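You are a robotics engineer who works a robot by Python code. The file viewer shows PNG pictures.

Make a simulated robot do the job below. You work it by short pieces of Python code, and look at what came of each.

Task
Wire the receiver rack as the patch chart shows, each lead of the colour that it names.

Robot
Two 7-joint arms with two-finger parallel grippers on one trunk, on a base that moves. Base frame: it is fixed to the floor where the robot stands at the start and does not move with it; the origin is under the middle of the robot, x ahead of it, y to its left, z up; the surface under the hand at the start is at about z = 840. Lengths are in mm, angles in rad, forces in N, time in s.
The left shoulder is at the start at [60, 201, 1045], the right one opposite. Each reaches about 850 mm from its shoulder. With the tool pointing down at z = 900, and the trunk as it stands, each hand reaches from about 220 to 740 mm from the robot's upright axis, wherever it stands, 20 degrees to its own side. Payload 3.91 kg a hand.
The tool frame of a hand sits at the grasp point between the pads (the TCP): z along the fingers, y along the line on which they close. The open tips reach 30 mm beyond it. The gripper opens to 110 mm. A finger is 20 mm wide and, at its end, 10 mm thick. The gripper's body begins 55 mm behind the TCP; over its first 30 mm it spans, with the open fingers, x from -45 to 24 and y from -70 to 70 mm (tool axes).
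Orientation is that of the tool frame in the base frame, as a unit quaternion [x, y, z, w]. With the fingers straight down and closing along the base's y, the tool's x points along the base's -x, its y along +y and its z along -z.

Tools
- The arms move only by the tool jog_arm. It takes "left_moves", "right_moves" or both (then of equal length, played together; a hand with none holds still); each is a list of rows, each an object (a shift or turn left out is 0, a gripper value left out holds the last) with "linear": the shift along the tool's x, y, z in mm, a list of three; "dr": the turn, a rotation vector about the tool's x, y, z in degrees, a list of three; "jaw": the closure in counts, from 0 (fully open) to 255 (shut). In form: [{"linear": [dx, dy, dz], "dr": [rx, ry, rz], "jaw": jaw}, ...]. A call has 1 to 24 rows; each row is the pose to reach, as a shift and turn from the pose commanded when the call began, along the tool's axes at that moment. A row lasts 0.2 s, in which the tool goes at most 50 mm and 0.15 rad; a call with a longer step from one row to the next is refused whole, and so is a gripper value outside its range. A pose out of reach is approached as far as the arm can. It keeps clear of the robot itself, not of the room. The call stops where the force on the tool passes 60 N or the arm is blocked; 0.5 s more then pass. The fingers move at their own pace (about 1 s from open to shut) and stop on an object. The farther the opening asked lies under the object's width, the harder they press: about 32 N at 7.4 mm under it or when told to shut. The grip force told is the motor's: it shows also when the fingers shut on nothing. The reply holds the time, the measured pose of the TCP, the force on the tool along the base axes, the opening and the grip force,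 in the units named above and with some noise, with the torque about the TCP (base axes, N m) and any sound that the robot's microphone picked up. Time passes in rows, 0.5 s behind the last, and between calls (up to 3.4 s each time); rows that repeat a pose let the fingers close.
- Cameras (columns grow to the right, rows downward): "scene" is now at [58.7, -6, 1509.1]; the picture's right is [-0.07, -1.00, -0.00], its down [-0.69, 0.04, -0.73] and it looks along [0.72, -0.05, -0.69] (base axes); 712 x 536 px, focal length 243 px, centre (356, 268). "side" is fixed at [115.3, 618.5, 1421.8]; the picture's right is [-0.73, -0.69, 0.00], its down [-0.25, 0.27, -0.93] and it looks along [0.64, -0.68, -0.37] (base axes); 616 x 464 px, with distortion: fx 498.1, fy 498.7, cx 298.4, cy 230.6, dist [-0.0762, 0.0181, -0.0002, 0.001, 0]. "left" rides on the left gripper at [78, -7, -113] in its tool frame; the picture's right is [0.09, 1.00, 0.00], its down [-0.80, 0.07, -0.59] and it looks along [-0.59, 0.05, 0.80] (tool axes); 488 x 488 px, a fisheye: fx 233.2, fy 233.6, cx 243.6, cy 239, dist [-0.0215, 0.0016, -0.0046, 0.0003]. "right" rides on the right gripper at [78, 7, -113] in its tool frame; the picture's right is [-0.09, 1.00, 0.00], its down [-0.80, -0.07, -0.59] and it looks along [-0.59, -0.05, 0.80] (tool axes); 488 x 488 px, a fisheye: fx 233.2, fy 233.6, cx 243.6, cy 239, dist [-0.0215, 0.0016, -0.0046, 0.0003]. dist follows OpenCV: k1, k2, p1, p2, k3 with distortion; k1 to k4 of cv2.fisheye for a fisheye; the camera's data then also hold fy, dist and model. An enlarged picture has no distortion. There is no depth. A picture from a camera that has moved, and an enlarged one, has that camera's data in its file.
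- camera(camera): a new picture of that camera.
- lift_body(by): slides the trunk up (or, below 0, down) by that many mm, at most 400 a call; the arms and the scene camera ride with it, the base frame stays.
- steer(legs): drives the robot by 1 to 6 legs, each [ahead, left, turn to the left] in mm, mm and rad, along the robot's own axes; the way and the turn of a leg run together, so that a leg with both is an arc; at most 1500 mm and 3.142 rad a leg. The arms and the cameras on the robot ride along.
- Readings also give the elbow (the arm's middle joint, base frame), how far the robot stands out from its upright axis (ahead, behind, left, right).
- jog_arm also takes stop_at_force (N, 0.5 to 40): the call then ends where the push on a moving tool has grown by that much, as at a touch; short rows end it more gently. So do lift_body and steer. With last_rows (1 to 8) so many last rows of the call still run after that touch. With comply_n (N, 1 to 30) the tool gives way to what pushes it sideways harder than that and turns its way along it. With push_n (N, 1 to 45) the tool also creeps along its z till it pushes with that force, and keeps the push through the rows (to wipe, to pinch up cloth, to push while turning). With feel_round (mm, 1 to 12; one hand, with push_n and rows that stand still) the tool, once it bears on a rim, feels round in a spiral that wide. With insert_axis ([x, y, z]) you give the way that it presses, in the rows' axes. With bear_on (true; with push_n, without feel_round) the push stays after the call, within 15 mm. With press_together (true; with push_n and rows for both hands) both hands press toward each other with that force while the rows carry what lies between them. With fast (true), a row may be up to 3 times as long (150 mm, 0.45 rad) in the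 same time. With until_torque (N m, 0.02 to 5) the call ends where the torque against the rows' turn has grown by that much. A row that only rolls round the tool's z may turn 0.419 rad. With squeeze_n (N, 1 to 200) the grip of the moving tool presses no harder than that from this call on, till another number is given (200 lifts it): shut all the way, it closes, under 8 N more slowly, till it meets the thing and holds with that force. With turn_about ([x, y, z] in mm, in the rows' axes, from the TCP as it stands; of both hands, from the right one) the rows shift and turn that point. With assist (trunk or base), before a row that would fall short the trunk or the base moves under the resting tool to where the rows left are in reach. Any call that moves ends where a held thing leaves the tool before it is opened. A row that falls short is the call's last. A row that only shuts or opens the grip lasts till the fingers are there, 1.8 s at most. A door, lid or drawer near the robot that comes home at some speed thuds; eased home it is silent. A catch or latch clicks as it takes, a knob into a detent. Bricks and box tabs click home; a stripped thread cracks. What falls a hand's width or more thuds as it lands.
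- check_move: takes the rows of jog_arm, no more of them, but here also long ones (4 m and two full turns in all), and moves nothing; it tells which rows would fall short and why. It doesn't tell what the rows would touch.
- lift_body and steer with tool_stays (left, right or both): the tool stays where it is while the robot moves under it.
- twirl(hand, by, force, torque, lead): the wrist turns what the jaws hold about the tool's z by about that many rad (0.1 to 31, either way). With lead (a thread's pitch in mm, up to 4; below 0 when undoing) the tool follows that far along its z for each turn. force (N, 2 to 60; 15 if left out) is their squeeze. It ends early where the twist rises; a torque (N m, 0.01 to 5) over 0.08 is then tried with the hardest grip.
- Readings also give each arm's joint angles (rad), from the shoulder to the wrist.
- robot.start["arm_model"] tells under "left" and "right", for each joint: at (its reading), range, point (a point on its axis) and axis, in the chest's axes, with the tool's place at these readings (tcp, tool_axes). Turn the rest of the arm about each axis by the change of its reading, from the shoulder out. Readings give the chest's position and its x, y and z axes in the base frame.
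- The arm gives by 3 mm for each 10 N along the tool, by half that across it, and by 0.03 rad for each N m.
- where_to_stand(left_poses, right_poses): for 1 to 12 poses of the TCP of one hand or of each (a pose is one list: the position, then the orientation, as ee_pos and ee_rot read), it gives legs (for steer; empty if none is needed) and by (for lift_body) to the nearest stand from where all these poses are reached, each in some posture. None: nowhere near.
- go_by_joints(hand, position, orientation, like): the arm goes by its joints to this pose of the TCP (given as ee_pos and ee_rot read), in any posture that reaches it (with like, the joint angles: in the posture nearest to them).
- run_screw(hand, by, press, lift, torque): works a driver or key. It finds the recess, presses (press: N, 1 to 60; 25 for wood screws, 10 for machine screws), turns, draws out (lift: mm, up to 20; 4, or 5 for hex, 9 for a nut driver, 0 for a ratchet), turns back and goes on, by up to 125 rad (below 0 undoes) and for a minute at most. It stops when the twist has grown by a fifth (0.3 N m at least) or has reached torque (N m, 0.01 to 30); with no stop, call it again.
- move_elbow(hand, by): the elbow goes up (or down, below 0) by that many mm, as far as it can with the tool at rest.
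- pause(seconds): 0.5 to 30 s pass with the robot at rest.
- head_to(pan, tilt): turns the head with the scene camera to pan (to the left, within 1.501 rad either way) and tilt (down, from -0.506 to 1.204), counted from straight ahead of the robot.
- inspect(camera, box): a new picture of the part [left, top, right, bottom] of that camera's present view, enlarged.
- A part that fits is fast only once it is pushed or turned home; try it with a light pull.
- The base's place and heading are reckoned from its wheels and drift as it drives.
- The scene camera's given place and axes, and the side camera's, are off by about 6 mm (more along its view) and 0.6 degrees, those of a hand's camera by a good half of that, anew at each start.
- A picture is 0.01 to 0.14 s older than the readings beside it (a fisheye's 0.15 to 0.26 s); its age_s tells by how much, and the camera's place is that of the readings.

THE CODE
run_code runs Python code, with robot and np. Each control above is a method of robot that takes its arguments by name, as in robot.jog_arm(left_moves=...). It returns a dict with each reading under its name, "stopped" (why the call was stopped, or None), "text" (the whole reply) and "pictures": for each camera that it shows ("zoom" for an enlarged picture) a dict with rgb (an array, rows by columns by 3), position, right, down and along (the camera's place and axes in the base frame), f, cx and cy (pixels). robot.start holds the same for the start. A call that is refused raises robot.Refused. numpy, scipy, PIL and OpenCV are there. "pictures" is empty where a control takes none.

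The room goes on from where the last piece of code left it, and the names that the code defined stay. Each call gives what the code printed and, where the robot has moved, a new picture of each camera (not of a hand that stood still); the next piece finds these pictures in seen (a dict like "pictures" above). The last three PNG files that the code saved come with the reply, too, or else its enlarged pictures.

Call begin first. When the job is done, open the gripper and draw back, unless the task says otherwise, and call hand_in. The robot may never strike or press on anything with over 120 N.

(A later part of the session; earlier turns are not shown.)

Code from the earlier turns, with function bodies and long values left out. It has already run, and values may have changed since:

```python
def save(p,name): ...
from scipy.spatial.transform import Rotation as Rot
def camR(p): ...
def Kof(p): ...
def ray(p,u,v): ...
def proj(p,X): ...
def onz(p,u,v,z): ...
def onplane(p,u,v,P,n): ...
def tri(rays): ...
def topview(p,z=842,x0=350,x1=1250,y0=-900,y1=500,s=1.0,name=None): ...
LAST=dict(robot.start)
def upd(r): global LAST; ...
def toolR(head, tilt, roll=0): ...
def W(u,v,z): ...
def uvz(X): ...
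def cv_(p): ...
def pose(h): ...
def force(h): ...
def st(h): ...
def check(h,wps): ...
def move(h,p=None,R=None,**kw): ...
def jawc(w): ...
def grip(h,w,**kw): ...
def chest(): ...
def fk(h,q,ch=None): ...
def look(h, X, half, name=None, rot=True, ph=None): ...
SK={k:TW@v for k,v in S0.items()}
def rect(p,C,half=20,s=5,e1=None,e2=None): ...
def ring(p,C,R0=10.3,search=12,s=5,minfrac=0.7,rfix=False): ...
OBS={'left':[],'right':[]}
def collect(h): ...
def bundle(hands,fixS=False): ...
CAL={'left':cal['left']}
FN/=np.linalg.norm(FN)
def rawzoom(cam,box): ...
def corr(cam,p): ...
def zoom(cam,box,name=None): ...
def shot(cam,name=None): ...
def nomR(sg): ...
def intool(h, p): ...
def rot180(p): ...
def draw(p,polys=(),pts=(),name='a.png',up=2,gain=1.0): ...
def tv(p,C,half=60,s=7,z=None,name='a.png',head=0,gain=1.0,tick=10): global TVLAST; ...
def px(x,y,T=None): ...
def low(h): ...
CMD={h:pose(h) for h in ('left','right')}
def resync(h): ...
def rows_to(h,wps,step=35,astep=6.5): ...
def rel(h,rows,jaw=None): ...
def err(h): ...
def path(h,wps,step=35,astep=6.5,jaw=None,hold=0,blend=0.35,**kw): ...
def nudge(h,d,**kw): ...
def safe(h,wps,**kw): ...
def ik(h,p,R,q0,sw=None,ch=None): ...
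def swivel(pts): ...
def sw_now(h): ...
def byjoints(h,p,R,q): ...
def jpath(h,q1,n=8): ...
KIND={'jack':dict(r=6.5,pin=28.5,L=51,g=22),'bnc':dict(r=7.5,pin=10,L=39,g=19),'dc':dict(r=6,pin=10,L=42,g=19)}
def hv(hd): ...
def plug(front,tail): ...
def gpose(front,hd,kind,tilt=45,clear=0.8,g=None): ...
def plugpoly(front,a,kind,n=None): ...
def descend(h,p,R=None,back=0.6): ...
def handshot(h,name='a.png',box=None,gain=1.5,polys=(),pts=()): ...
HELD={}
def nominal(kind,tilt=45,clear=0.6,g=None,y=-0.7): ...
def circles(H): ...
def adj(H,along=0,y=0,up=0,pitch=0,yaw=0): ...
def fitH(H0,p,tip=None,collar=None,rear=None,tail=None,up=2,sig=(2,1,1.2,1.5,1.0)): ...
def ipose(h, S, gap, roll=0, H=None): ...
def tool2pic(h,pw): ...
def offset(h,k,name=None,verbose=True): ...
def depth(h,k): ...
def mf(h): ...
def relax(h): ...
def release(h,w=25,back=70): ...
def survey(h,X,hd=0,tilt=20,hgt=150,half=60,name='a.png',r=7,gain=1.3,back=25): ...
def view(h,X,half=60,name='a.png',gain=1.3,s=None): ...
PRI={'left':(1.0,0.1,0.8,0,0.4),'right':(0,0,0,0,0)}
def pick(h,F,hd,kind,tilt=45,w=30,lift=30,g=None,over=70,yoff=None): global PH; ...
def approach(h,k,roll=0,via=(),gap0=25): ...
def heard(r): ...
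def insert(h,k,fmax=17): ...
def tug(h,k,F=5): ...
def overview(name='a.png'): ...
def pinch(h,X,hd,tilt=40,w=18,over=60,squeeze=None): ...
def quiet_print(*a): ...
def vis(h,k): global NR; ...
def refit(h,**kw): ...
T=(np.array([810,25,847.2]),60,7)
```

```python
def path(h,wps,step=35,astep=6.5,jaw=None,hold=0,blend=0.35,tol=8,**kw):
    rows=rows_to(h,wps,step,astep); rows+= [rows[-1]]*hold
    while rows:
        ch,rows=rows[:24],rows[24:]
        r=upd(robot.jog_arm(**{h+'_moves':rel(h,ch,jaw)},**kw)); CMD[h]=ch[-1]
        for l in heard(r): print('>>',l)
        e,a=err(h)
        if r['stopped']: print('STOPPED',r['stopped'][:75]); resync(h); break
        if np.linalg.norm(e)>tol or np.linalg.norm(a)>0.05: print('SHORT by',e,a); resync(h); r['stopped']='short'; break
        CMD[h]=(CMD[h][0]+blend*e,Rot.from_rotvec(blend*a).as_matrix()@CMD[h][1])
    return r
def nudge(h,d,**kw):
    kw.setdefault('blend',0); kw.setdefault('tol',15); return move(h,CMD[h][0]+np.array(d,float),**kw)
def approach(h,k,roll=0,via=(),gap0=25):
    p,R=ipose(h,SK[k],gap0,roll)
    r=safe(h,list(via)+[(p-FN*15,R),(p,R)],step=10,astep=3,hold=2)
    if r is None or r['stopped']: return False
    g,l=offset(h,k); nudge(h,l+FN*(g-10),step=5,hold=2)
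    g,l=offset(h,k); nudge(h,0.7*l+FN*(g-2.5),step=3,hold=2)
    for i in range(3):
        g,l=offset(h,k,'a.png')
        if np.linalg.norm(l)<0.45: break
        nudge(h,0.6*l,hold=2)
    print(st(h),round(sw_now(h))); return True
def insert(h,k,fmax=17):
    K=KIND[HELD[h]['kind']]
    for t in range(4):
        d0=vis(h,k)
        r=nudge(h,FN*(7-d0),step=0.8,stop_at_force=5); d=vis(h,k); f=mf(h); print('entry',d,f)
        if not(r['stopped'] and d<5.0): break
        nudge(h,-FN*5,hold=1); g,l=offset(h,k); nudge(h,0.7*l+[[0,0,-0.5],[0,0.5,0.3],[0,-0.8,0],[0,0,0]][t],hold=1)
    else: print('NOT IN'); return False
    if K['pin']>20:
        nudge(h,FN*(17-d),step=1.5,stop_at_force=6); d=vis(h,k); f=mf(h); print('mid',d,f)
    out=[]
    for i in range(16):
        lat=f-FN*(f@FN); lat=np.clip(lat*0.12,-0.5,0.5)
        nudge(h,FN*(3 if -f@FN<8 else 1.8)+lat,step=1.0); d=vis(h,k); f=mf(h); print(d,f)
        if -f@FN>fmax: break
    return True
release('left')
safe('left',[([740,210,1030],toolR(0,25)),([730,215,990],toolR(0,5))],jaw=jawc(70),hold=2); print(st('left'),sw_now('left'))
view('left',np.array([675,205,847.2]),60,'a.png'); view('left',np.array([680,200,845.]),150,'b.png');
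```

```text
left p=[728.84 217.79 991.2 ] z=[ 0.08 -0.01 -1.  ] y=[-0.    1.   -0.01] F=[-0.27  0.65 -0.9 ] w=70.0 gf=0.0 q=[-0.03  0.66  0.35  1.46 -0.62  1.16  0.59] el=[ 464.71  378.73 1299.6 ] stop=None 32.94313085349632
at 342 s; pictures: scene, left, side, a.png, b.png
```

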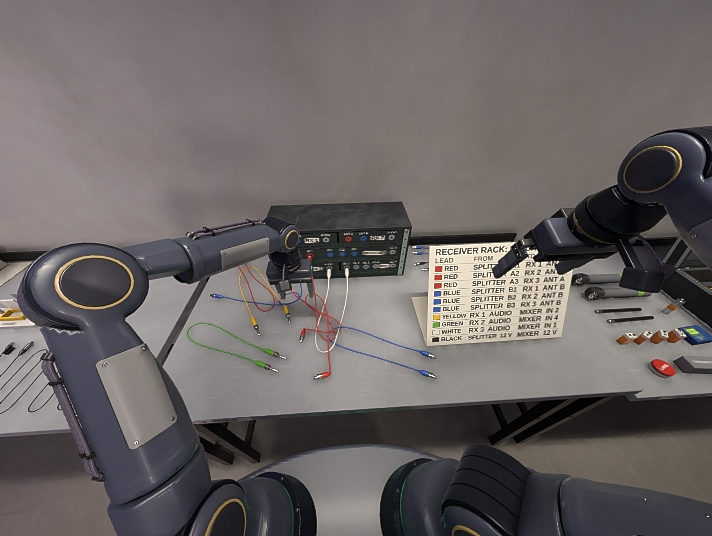

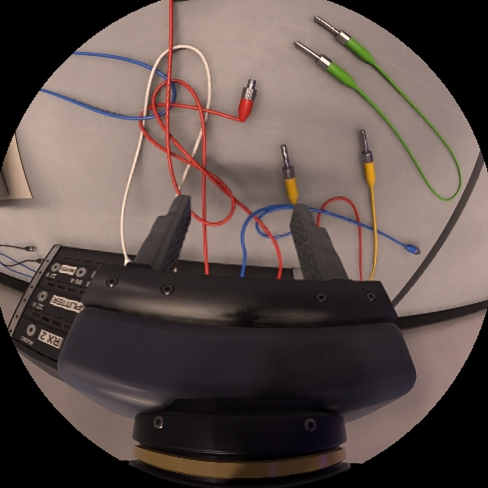

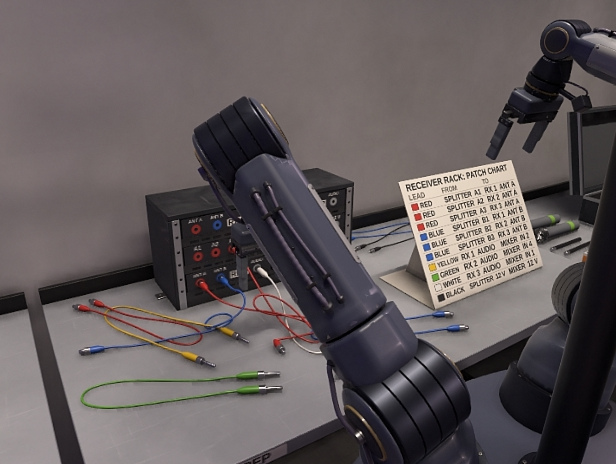

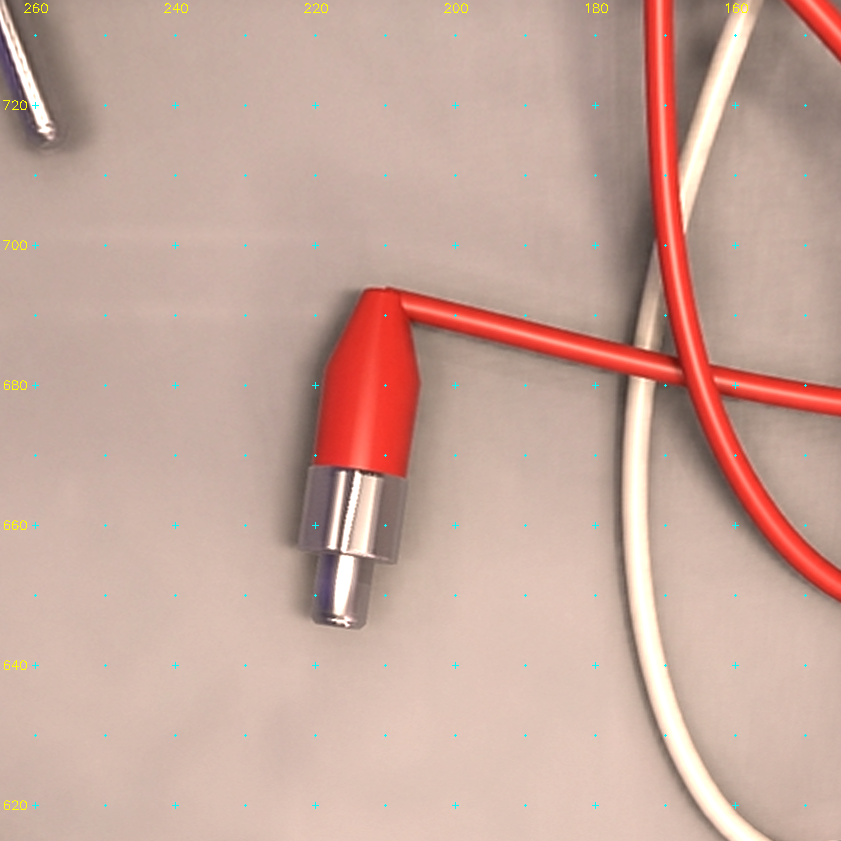

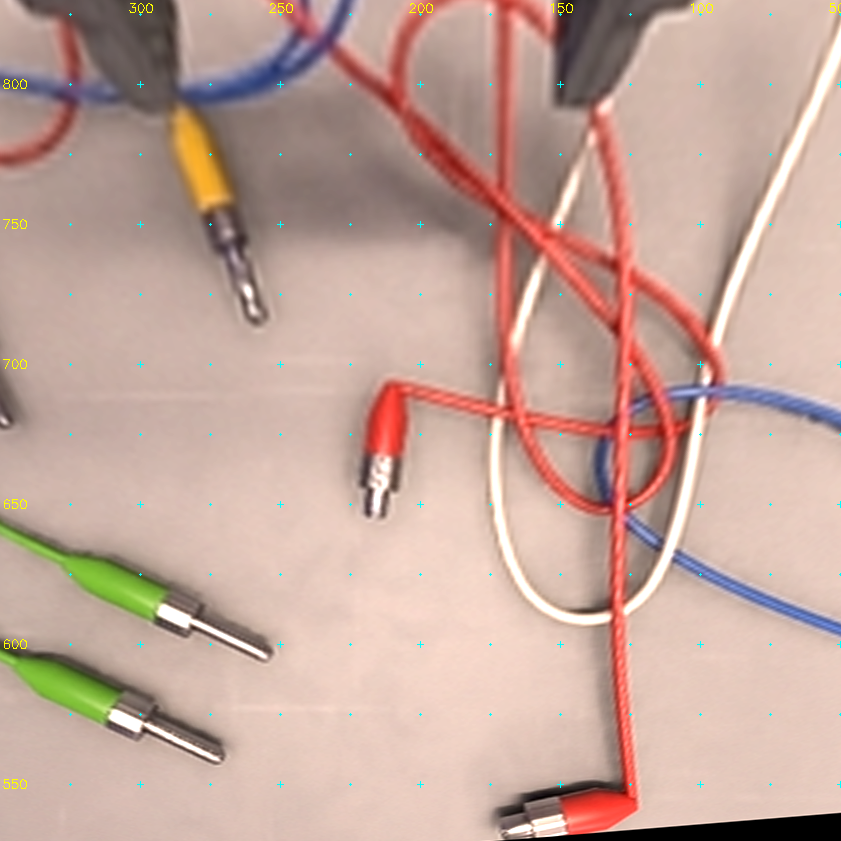

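```python
def parkL(): 
    return safe('left',[([min(CMD['left'][0][0],720),CMD['left'][0][1],max(1080,CMD['left'][0][2])],toolR(0,20)),([620,500,1150],toolR(10,15))],jaw=jawc(60))
parkL(); print(st('left'),sw_now('left')); resync('right'); print(st('right'),sw_now('right'))
QR=[0.3,0.5,-0.2,1.9,-1.3,0.5,1.3]
for p_,hd in (([700,60,1080],0),([860,130,985],0),([860,233,985],0),([535,120,870],100)):
    for sw in (0,-20,-40):
        q,e=ik('right',np.array(p_,float),toolR(hd,45),LAST['right_joint angles'],sw); print(p_,sw,q,round(e,1),fk('right',q)[2][3])
```

```text
left p=[ 619.11  499.59 1150.6 ] z=[ 0.25  0.04 -0.97] y=[-0.18  0.98 -0.  ] F=[-0.1  -0.02  0.1 ] w=60.3 gf=0.0 q=[ 0.38  0.03  0.12  1.5  -0.32  1.26 -0.09] el=[ 264.67  412.41 1363.  ] stop=None 25.633621186706275
right p=[ 540.91 -258.73 1228.  ] z=[ 0.34  0.   -0.94] y=[-0.01  1.   -0.  ] F=[-0.12 -0.34  0.5 ] w=110.1 gf=0.0 q=[-0.72 -0.33 -0.5   1.59 -0.55  1.54  0.09] el=[ 173.61 -286.65 1325.2 ] stop=None -55.87422818575996
[700, 60, 1080] 0 [-1.16  0.49 -0.68  1.87 -0.84  0.49  1.16] 0.0 [ 318.77  -74.34 1378.18]
[700, 60, 1080] -20 [-0.57  0.41  0.08  1.87 -1.24  0.74  1.41] 0.0 [ 369.04 -148.27 1364.19]
[700, 60, 1080] -40 [-0.03  0.53  0.79  1.87 -1.48  1.03  1.49] 0.0 [ 425.72 -206.16 1323.95]
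[860, 130, 985] 0 [-0.71  1.01 -0.37  1.26 -0.8   0.47  1.1 ] 0.0 [ 473.01    3.42 1280.77]
[860, 130, 985] -20 [-0.48  0.98  0.05  1.26 -1.26  0.66  1.31] 0.0 [ 504.97  -53.83 1269.35]
[860, 130, 985] -40 [-0.25  1.03  0.46  1.26 -1.57  0.87  1.35] 0.0 [ 536.27 -102.5  1236.47]
[860, 233, 985] 0 [-0.78  1.21 -0.3   0.94 -0.73  0.68  1.1 ] 0.0 [ 480.28   57.58 1237.06]
[860, 233, 985] -20 [-0.62  1.19  0.08  0.94 -1.15  0.82  1.24] 0.0 [ 511.48   17.91 1228.24]
[860, 233, 985] -40 [-0.46  1.23  0.45  0.94 -1.49  0.98  1.29] 0.0 [ 540.93  -15.46 1202.87]
[535, 120, 870] 0 [-0.61  0.84 -0.46  2.12  1.34  0.81 -2.67] 0.0 [ 461.52  -51.06 1309.62]
[535, 120, 870] -20 [-0.22  0.78  0.01  2.12  1.04  0.51 -2.48] 0.0 [ 486.47 -144.39 1292.67]
[535, 120, 870] -40 [ 0.17  0.85  0.47  2.12  0.31  0.3  -1.85] 0.0 [ 505.   -227.44 1243.88]
at 345 s; pictures: scene, left, side
```

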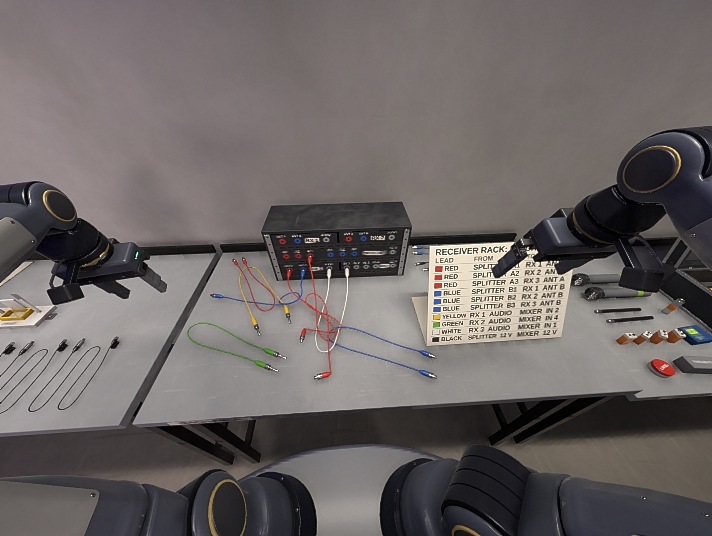

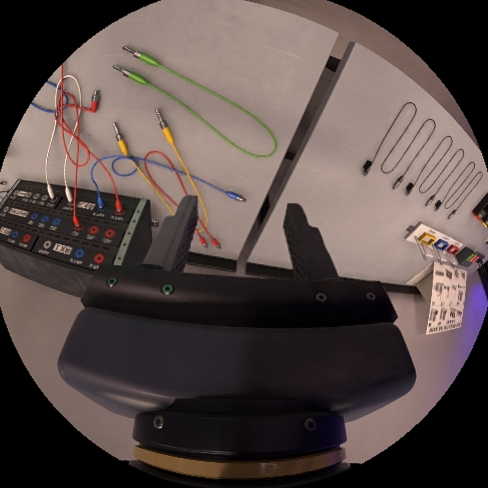

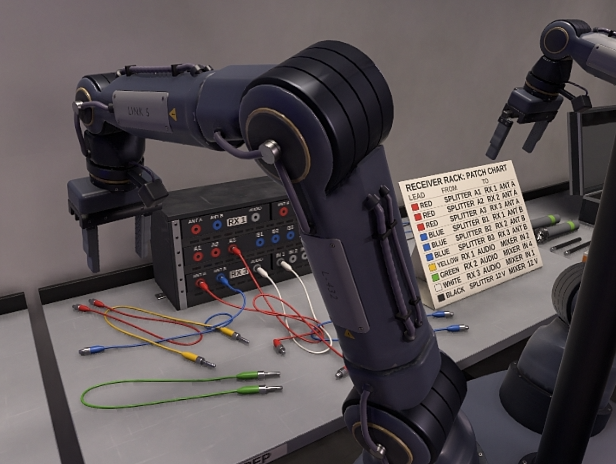

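```python
pp=np.array([620,-20,1170.]); q,e=ik('right',pp,toolR(0,30),[-0.1,0.4,0.5,1.8,-1.2,1,1.2],-35); print(q,e); J=jpath('right',q); print(J)
if J[:,0].max()<690 and J[:,2].min()>1100:
    byjoints('right',pp,toolR(0,30),q); print(st('right'),sw_now('right'))
    views=[([760,60,1030],0,45,0),([800,10,990],0,45,0),([790,0,1070],10,50,0),([780,120,1070],0,55,15),([780,220,1070],15,45,0),([730,200,1030],-10,40,-15),([700,100,1070],0,60,-20),([780,60,1020],20,35,10),([800,40,960],0,45,20),([760,80,1040],-15,45,0)]
    for p_,hd,ti,ro in views:
        if safe('right',[(p_,toolR(hd,ti,ro))],step=25,astep=5) is None: continue
        print(collect('right'),st('right'),round(sw_now('right')))
zoom('scene',[260,200,460,400],'a.png');
```

```text
[ 0.46  0.16  1.2   1.79 -0.8   1.2   0.89] 0.0021503901437409287
[[ 539.83 -258.47 1229.63]
 [ 553.87 -223.33 1239.89]
 [ 570.51 -186.13 1239.21]
 [ 587.39 -148.84 1229.3 ]
 [ 602.14 -112.79 1213.23]
 [ 612.95  -78.86 1195.05]
 [ 618.9   -47.66 1179.24]
 [ 620.    -20.   1170.  ]]
right p=[ 621.23  -19.7  1169.8 ] z=[ 0.5   0.   -0.87] y=[-0.  1.  0.] F=[-0.17  1.09  0.8 ] w=110.1 gf=0.1 q=[ 0.42  0.14  1.14  1.79 -0.77  1.19  0.87] el=[ 298.49 -239.86 1357.9 ] stop=None -33.24489307267298
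13 right p=[ 761.27   60.04 1029.8 ] z=[ 0.71  0.   -0.71] y=[-0.  1. -0.] F=[ 0.51  0.44 -0.3 ] w=110.1 gf=0.0 q=[ 0.02  0.73  0.76  1.75 -1.67  1.    1.5 ] el=[ 484.76 -200.71 1283.8 ] stop=None -46
9 right p=[800.44  10.16 989.  ] z=[ 0.71  0.   -0.71] y=[-0.  1. -0.] F=[-0.15  0.17 -0.5 ] w=110.1 gf=0.0 q=[ 0.15  0.78  0.71  1.72 -1.76  0.87  1.45] el=[ 490.44 -231.66 1260.6 ] stop=None -47
11 right p=[ 788.48    1.08 1070.4 ] z=[ 0.76  0.13 -0.64] y=[-0.17  0.99 -0.  ] F=[-0.17  0.27 -0.8 ] w=110.1 gf=0.0 q=[ 0.25  0.59  0.81  1.76 -1.6   0.72  1.19] el=[ 437.78 -250.7  1292.8 ] stop=None -45
17 right p=[ 779.6   119.47 1068.8 ] z=[ 0.82  0.15 -0.55] y=[0.   0.96 0.26] F=[-0.19 -0.05  0.4 ] w=110.1 gf=0.1 q=[-0.03  0.78  0.81  1.71 -1.9   0.93  1.84] el=[ 494.63 -187.83 1275.5 ] stop=None -48
13 right p=[ 781.08  218.69 1070.5 ] z=[ 0.68  0.19 -0.71] y=[-0.26  0.97  0.  ] F=[-0.34 -0.7  -0.1 ] w=110.1 gf=0.1 q=[-0.26  0.98  0.83  1.34 -1.58  1.06  1.17] el=[ 524.24 -110.03 1249.  ] stop=None -54
13 right p=[ 730.27  199.28 1032.4 ] z=[ 0.6  -0.31 -0.74] y=[ 0.17  0.95 -0.26] F=[ 0.44 -0.51 -0.5 ] w=110.1 gf=0.0 q=[-0.51  1.07  0.64  1.24 -1.5   1.53  1.44] el=[ 516.5   -30.43 1248.3 ] stop=None -45
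13 right p=[ 698.55  100.23 1069.1 ] z=[ 0.87 -0.17 -0.47] y=[ 0.    0.94 -0.34] F=[-0.65  0.15  0.6 ] w=110.1 gf=0.1 q=[-0.32  0.7   0.64  1.9  -1.85  1.34  1.61] el=[ 464.07 -135.28 1312.2 ] stop=None -37
9 right p=[ 780.07   59.49 1020.4 ] z=[ 0.49  0.33 -0.8 ] y=[-0.34  0.92  0.18] F=[-0.07 -0.12  0.8 ] w=110.1 gf=0.0 q=[ 0.25  0.79  0.9   1.59 -1.18  0.77  0.75] el=[ 488.62 -248.71 1249.6 ] stop=None -54
7 right p=[800.56  40.18 959.5 ] z=[ 0.7   0.24 -0.67] y=[0.   0.94 0.34] F=[-0.17 -0.56 -0.6 ] w=110.1 gf=0.0 q=[ 0.18  0.81  0.63  1.76 -1.93  0.55  1.85] el=[ 497.54 -229.57 1252.1 ] stop=None -45
15 right p=[ 760.13   80.27 1037.5 ] z=[ 0.68 -0.19 -0.71] y=[ 0.26  0.96 -0.  ] F=[ 0.85  0.73 -0.3 ] w=110.1 gf=0.0 q=[-0.21  0.78  0.61  1.62 -1.58  1.2   1.7 ] el=[ 491.65 -144.15 1289.2 ] stop=None -41
at 371 s; pictures: scene, right, side, a.png
```

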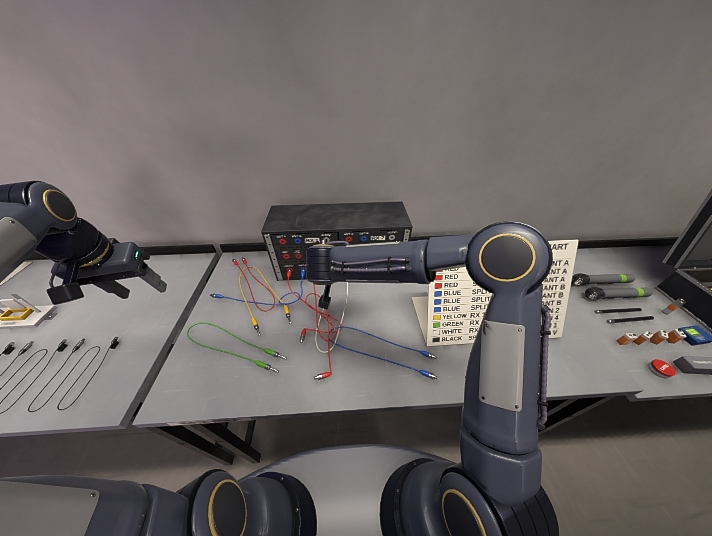

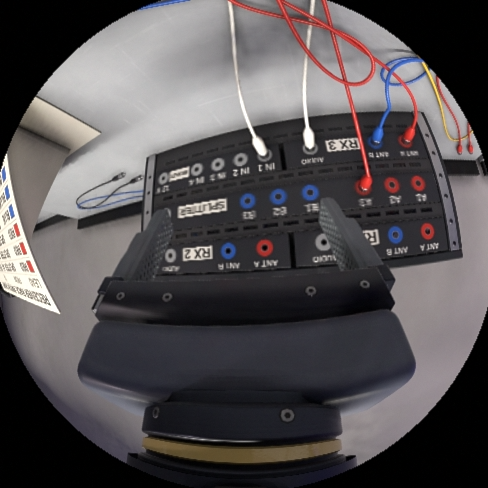

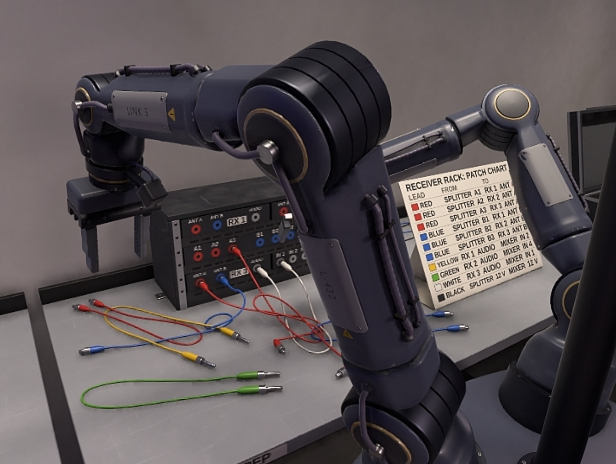

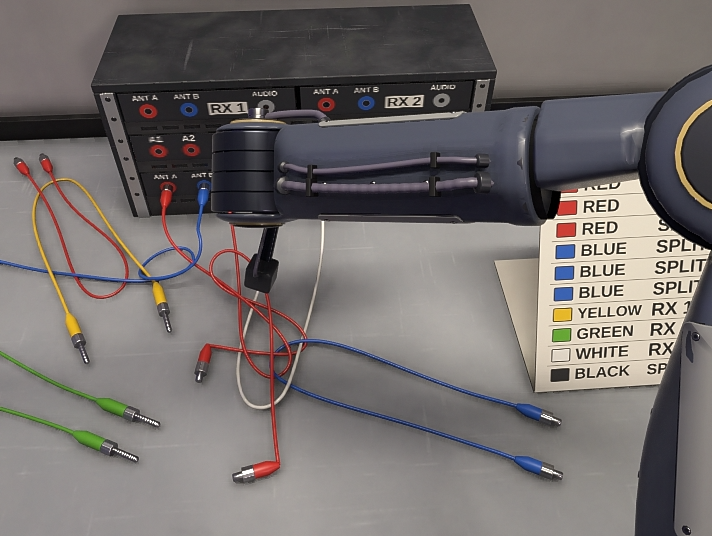

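```python
calr,S2=bundle(['right']); print(calr['right'][0],calr['right'][1]*1000)
for k in S2: print(k,S2[k]-SK[k],sum(o[0]==k for o in OBS['right']))
```

```text
rms 0.3359774236757679 sd [1.04 1.28 1.16 0.   0.   0.   1.25 0.  ]
[[-0.13 -0.63 -0.39 -0.99  2.07 -0.99]
 [ 0.33  0.59  0.25  1.32 -1.04  0.29]
 [-0.49  0.28  0.17  0.56  0.12  0.71]
 [-0.14  0.17  0.13 -0.22 -0.11  0.72]
 [ 0.01  0.12  0.65 -1.79 -1.14 -0.33]
 [ 0.23 -0.08  0.07 -0.2  -0.2  -0.65]
 [ 0.17 -1.09 -0.23  0.54  0.64 -3.38]
 [-0.63  0.03  0.23  0.02 -0.    0.63]
 [ 0.9   0.65 -0.    0.7  -0.04  0.51]
 [-0.42 -0.16 -0.36 -0.58  1.61 -0.43]]
[-0.21 -0.36 -4.  ] [ 3.29 -1.63 -4.22]
1A [1.68 0.45 2.91] 6
1AU [2.1  0.26 1.93] 4
1B [1.82 0.36 2.55] 5
2A [2.31 0.12 1.39] 7
2AU [2.73 0.1  0.41] 5
2B [2.46 0.05 1.04] 6
3A [ 1.68  0.   -0.  ] 0
3AU [ 2.1 -0.   0. ] 0
3B [ 1.82 -0.    0.  ] 0
A1 [1.68 0.9  2.84] 6
A2 [1.8  0.78 2.56] 6
A3 [ 1.92  0.   -0.  ] 0
B1 [2.13 0.67 1.81] 8
B2 [2.25 0.6  1.52] 11
B3 [2.37 0.59 1.25] 10
I1 [ 2.28  0.   -0.  ] 0
I2 [2.4  1.05 1.16] 12
I3 [2.5  1.05 0.93] 11
I4 [2.61 1.07 0.69] 9
M12 [2.8  1.17 0.31] 7
S12 [2.77 0.7  0.34] 7
at 371 s; pictures: none, as the robot has not moved
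```

```python
CAL['right']=calr['right']
SKL={k:v.copy() for k,v in SK.items()}; SKR={}
for k in SK:
    v=SKL[k][1]; dz=1.0+ (v+0)*0.0066; dv=0.7-(SKL[k][2]-962)*0.006
    SKR[k]=np.array([S2[k][0],v+dv,SKL[k][2]+dz])
SKH={'left':SKL,'right':SKR}
def use(h):
    SK.clear(); SK.update({k:v.copy() for k,v in SKH[h].items()})
    global FN; FN=np.array([1,-0.0127 if h=='left' else -0.0098,0]); FN/=np.linalg.norm(FN)
use('right')
safe('right',[([680,80,1040],toolR(20,30)),([560,160,980],toolR(80,20))],jaw=jawc(70),hold=2,step=25,astep=5); print(st('right'),sw_now('right'))
view('right',np.array([540,145,847.2]),60,'a.png');
```

```text
right p=[560.08 161.78 979.9 ] z=[ 0.06  0.34 -0.94] y=[-0.98  0.18 -0.  ] F=[-0.29  0.34 -0.9 ] w=70.0 gf=0.1 q=[ 0.11  0.89  1.13  1.91 -1.04  1.02  0.1 ] el=[ 515.66 -213.81 1237.7 ] stop=None -61.450392640821825
at 376 s; pictures: scene, right, side, a.png
```

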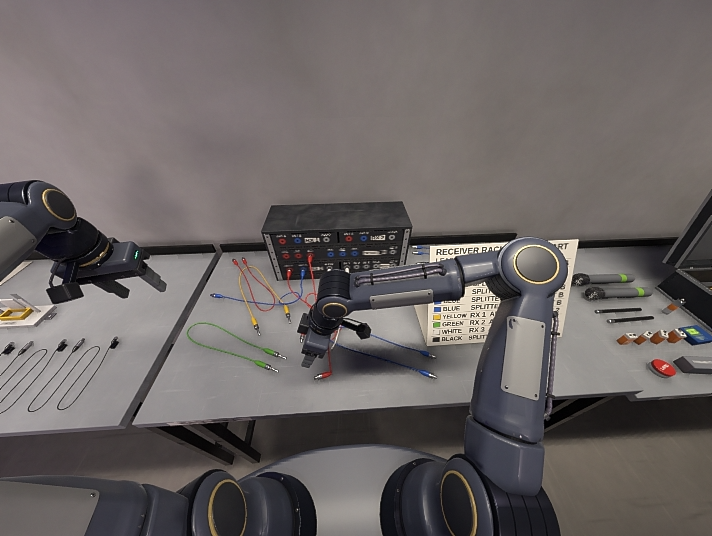

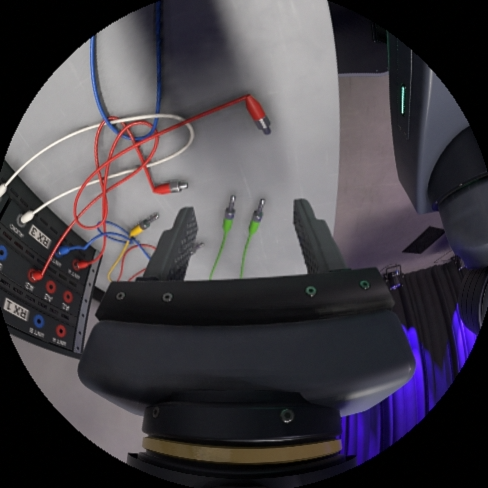

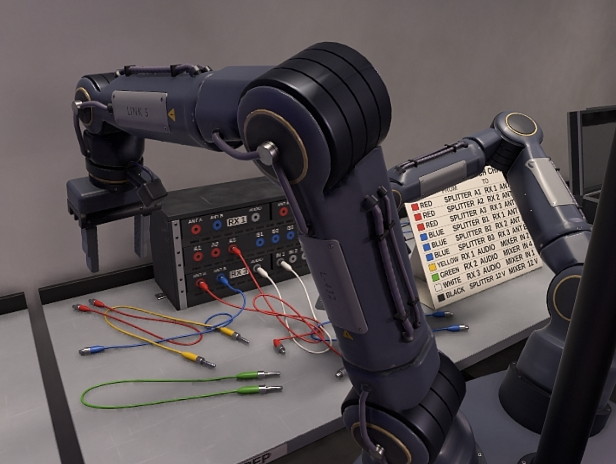

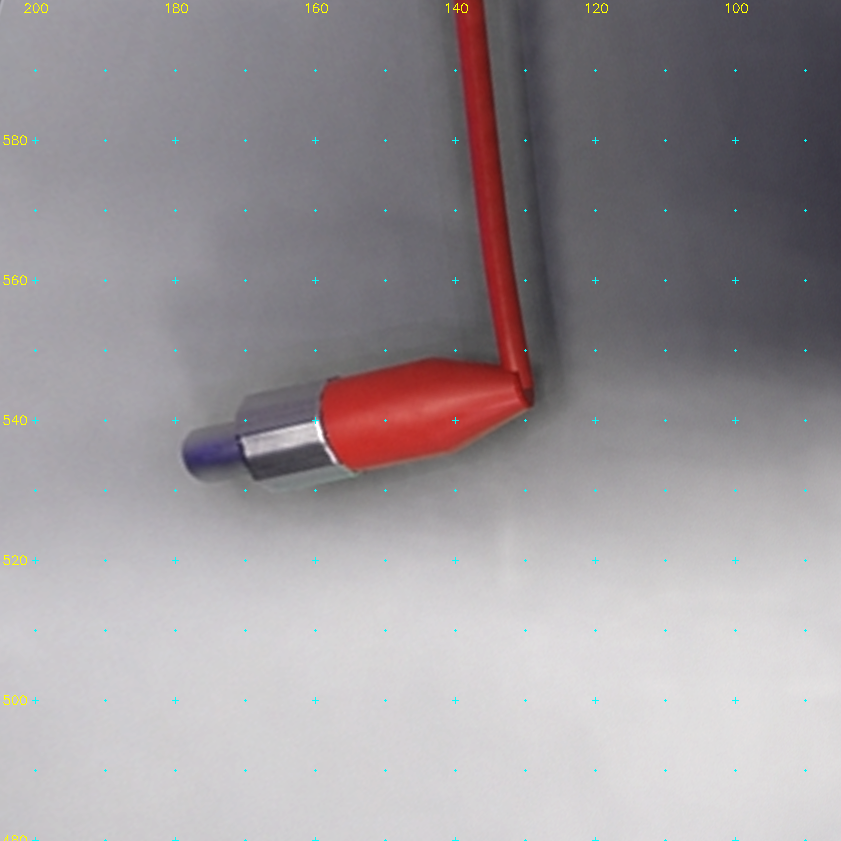

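```python
pick('right',px(258,443),101.2,'bnc',w=28,over=80)
```

```text
STOPPED stopped in row 10 (right hand): the force on the tool changed by as much as
touch 840.1
width 12.8
right p=[544.37 133.94 897.5 ] z=[-0.14  0.69 -0.71] y=[-0.98 -0.19  0.  ] F=[ 0.27 -0.65 -0.4 ] w=12.8 gf=32.5 q=[ 0.58  1.25  1.18  2.08 -1.15  0.71 -0.54] el=[ 523.03 -315.04 1087.7 ] stop=None -81
at 385 s; pictures: scene, right, side, a.png, b.png
```

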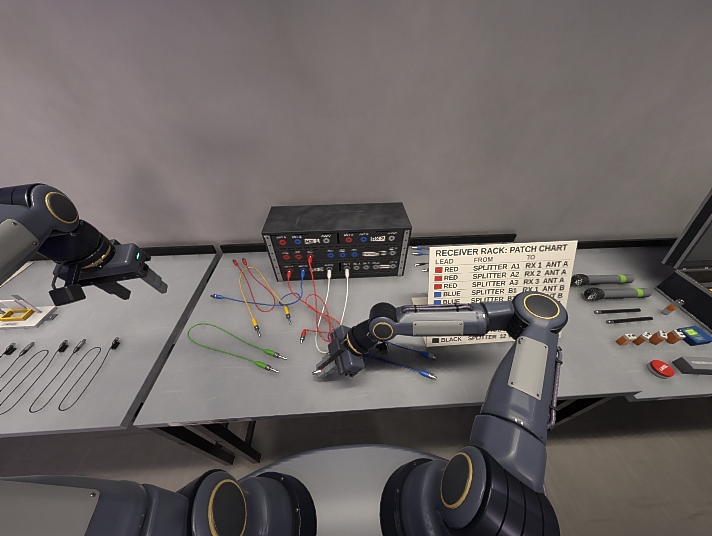

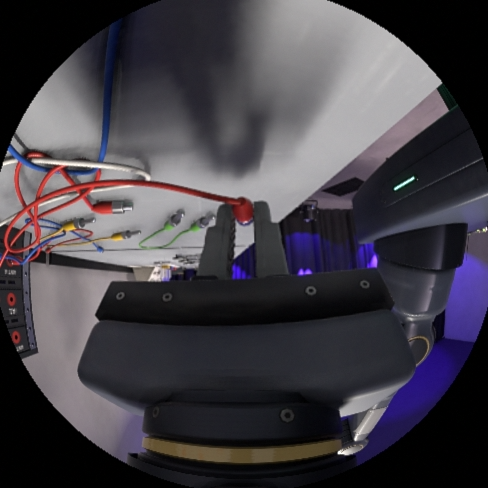

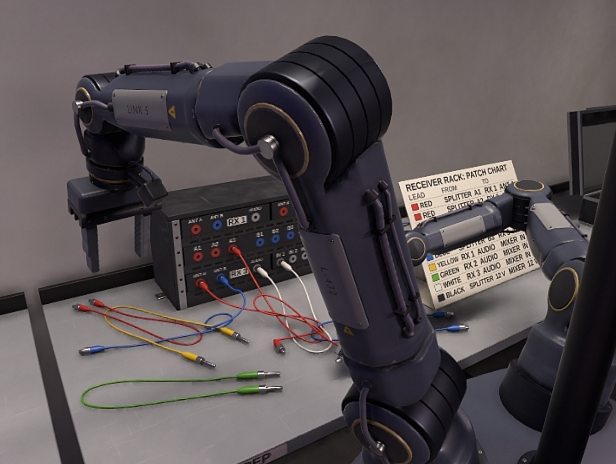

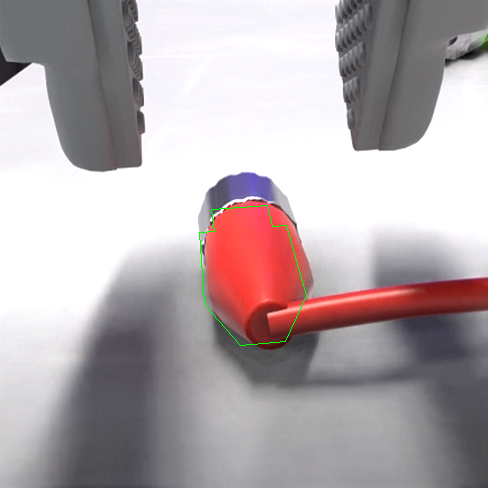

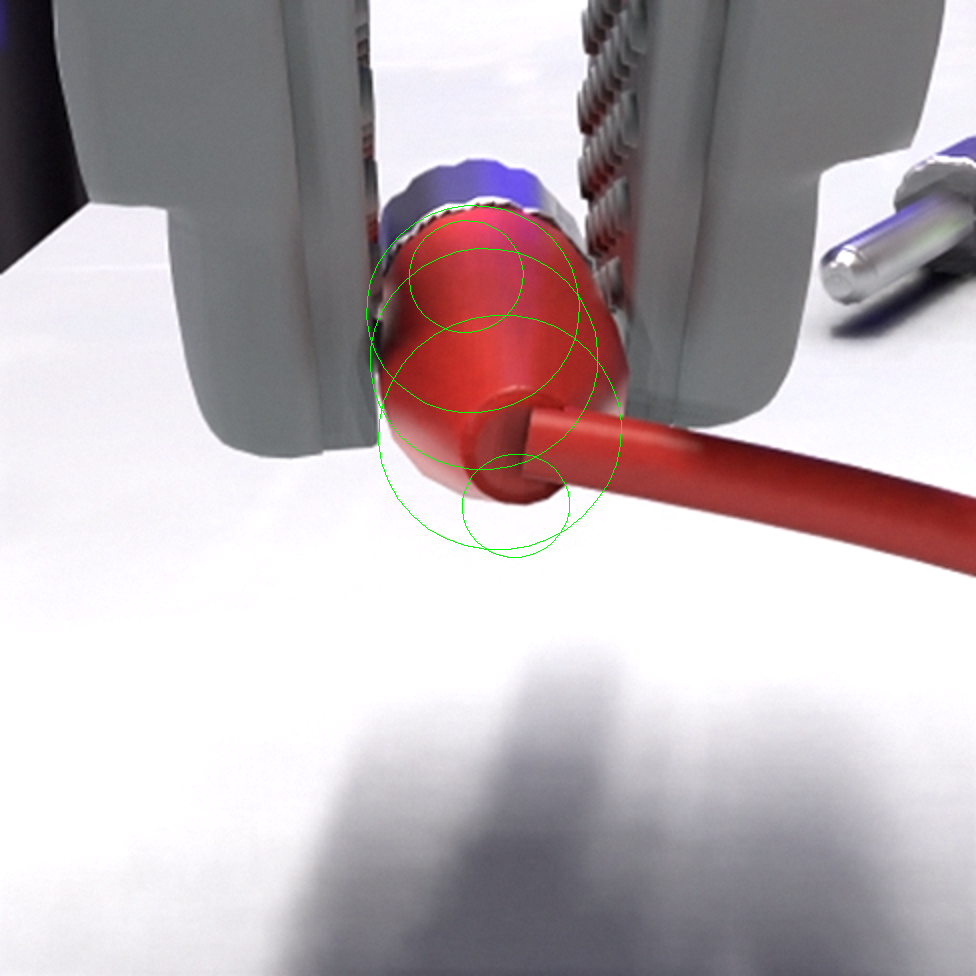

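```python
refit('right',collar=(479,159),rear=(487,204),tail=(520,445),sig=(1.2,1,4,2,1.5))
PRI['right']=(0.5,-0.3,3.0,0,0)
r=safe('right',[([560,150,950],toolR(80,45)),([620,200,990],toolR(30,45))],step=12,astep=3,stop_at_force=5); print(st('right'),sw_now('right'))
if sw_now('right')<-55: upd(robot.move_elbow(hand='right',by=100)); resync('right'); print(st('right'),sw_now('right'))
r=safe('right',[([720,233,1000],toolR(0,45)),([800,233,990],toolR(0,45))],step=12,astep=3,stop_at_force=5); print(st('right'),sw_now('right'))
PH=handshot('right','b.png',polys=circles(HELD['right']),gain=1.1)
```

```text
adj along,y,up,pitch,yaw [ 0.26 -0.43  3.01 -0.35 -0.13] res [-0.41  0.9   0.47 -1.24 -0.14  0.38]
right p=[621.3  201.83 989.6 ] z=[ 0.61  0.35 -0.71] y=[-0.5   0.86 -0.  ] F=[-1.21 -0.1   0.1 ] w=12.8 gf=32.0 q=[-0.08  0.93  0.98  2.02 -1.9   1.02  1.55] el=[ 525.92 -159.6  1248.6 ] stop=None -55.697468040659835
right p=[621.64 201.71 989.4 ] z=[ 0.61  0.35 -0.71] y=[-0.5   0.86 -0.  ] F=[ 0.95  0.34 -0.3 ] w=12.8 gf=32.1 q=[-0.65  0.64  0.2   2.01 -1.73  0.5   1.74] el=[ 420.29  -89.63 1352.1 ] stop=None -20.968741570874148
right p=[799.59 231.66 992.1 ] z=[ 0.71  0.   -0.7 ] y=[0. 1. 0.] F=[0.24 0.27 0.1 ] w=12.8 gf=32.0 q=[-0.64  1.05  0.15  1.24 -1.33  0.85  1.5 ] el=[ 491.84   -2.27 1267.9 ] stop=None -22.490735629245457
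at 401 s; pictures: scene, right, side, b.png
```

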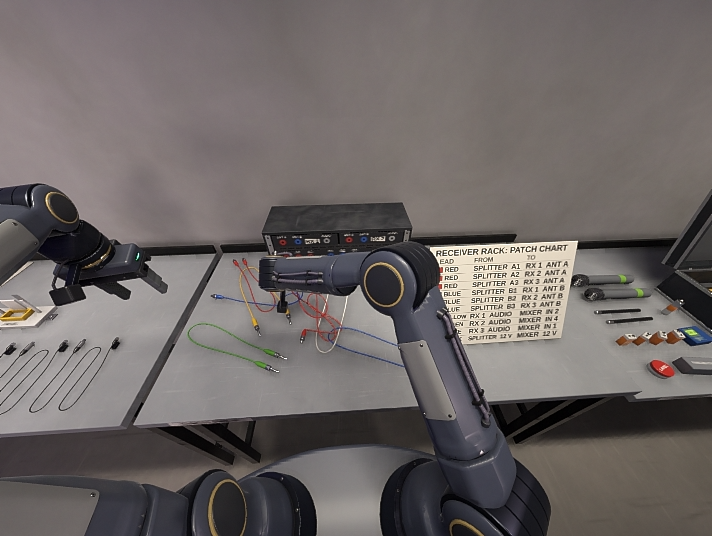

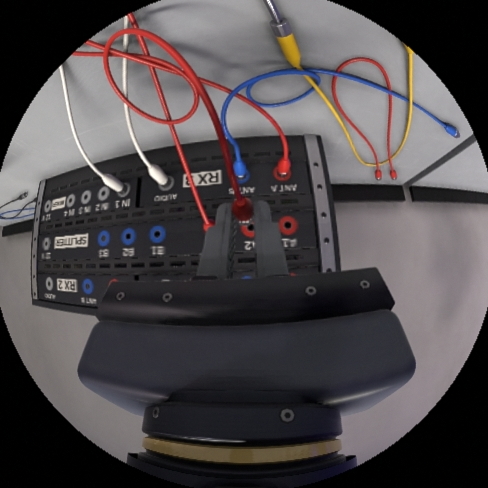

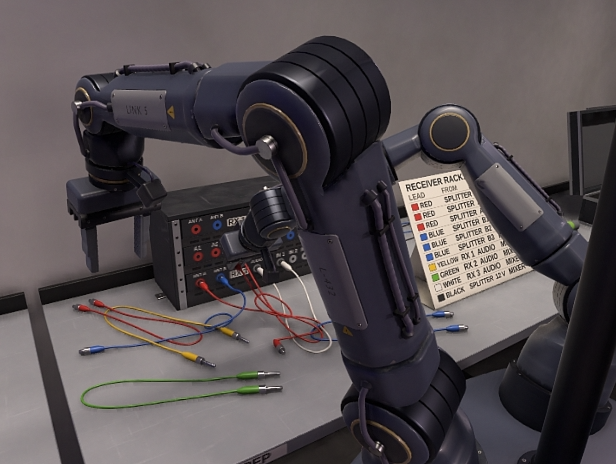

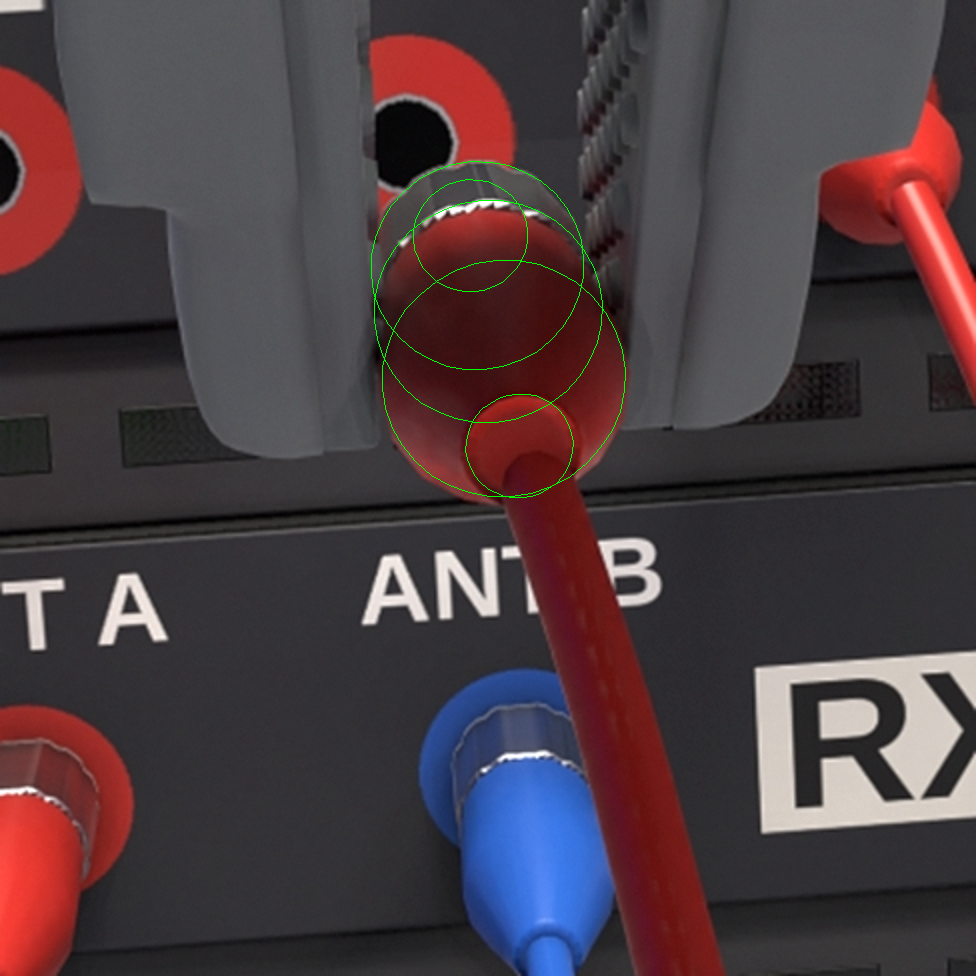

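```python
if approach('right','A2') and insert('right','A2'): tug('right','A2')
```

```text
A2 gap 24.8 lat [1.25 1.17] frac 0.43 nb 4 [1.51 1.13] axis err deg [-0.05  0.08]
A2 gap 11.3 lat [-0.18 -0.26] frac 0.29 nb 4 [-0.16 -0.35] axis err deg [-0.06  0.1 ]
A2 gap 3.0 lat [-0.51 -0.76] frac 0.28 nb 5 [-0.56 -0.94] axis err deg [-0.13  0.17]
A2 gap 3.5 lat [ 0.46 -1.18] frac 0.28 nb 4 [ 0.45 -1.42] axis err deg [-0.06  0.1 ]
A2 gap 4.2 lat [ 0.43 -0.11] frac 0.28 nb 4 [ 0.33 -0.56] axis err deg [-0.06  0.1 ]
right p=[868.03 234.96 983.5 ] z=[ 0.71 -0.   -0.7 ] y=[0. 1. 0.] F=[ 0.24  0.27 -0.7 ] w=12.8 gf=31.8 q=[-0.57  1.22  0.18  0.92 -1.26  0.86  1.26] el=[ 519.9    13.71 1221.9 ] stop=None -26
entry 5.79 [-3.57  1.2  -0.7 ]
8.03 [-7.03 -0.77  0.15]
9.4 [-12.35  -1.35   0.34]
11.1 [-9.48  0.23 -0.53]
>> heard: snap
12.31 [-10.09  -0.07  -0.38]
13.66 [-12.46  -1.75  -0.41]
13.87 [-15.22  -0.76  -0.26]
13.84 [-19.05  -2.27   0.11]
tug 13.84 -> 13.8 [ 3.66  4.46 -1.21]
at 425 s; pictures: scene, right, side, a.png
```

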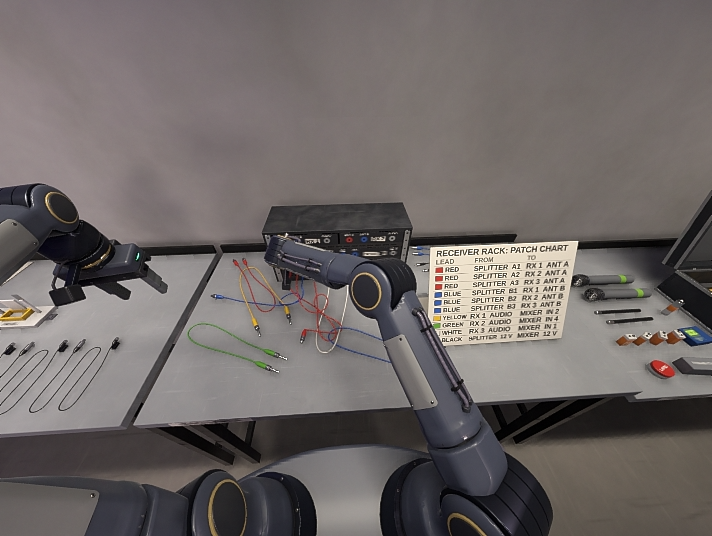

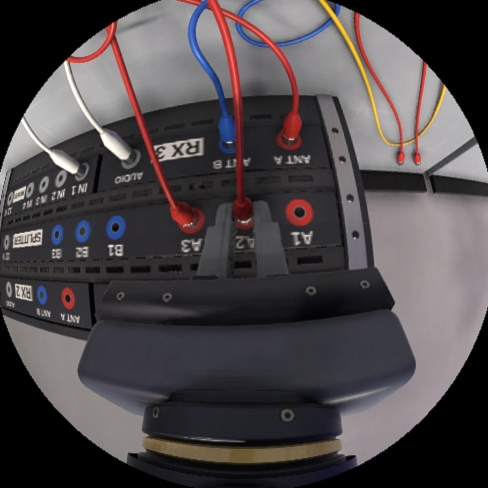

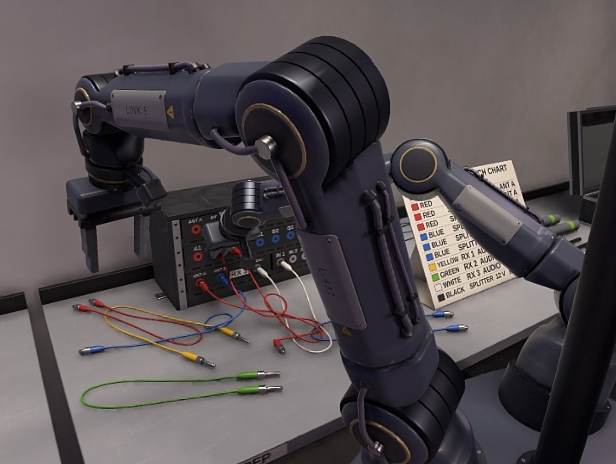

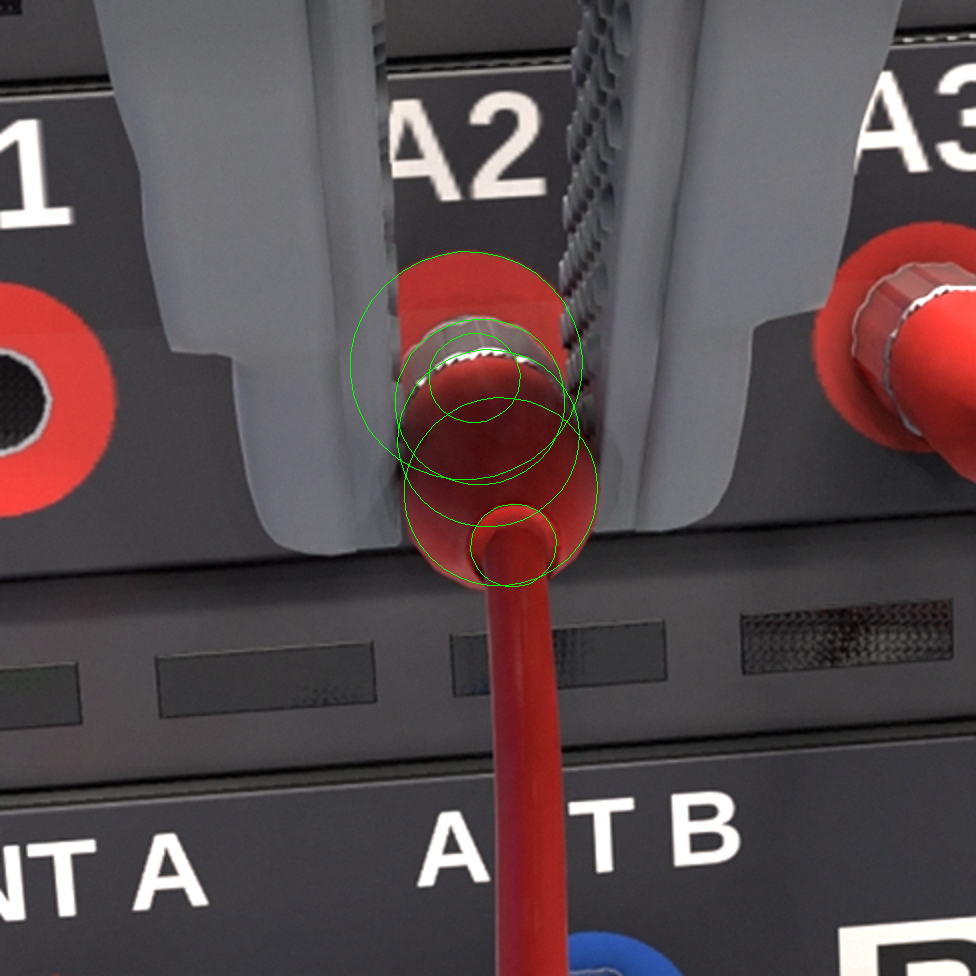

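```python
release('right')
def parkR():
    p=CMD['right'][0]
    return safe('right',[([min(p[0],700),p[1],max(1080,p[2])],toolR(0,30)),([600,-60,1180],toolR(0,25)),([540,-230,1200],toolR(0,20))],jaw=jawc(60))
parkR(); print(st('right'),sw_now('right'))
use('left')
p,R=gpose([1052,492,0],22,'bnc',45); print(p,check('left',[([850,480,1050],toolR(20,40)),(p+[0,0,60],R),(p,R)]))
safe('left',[([850,480,1050],toolR(20,40)),([985,490,960],toolR(22,40))],jaw=jawc(70),hold=2); print(st('left'),sw_now('left'))
view('left',np.array([1030,500,847.2]),60,'a.png');
```

```text
right p=[ 540.08 -228.21 1202.9 ] z=[ 0.34 -0.   -0.94] y=[0. 1. 0.] F=[0.19 0.46 0.1 ] w=59.6 gf=0.1 q=[ 0.   -0.29  0.02  1.73 -0.34  1.35 -0.02] el=[ 161.19 -221.72 1355.2 ] stop=None -35.55937061331401
[1019.42  478.84  869.38] every row is in reach
left p=[983.84 491.2  959.8 ] z=[ 0.6   0.24 -0.77] y=[-0.38  0.93 -0.  ] F=[0.7  0.07 0.2 ] w=70.5 gf=0.1 q=[ 0.2   1.13  0.04  0.53 -0.61  0.75  0.36] el=[ 557.1   397.19 1164.7 ] stop=None 22.048472831956452
at 441 s; pictures: scene, right, left, side, a.png
```

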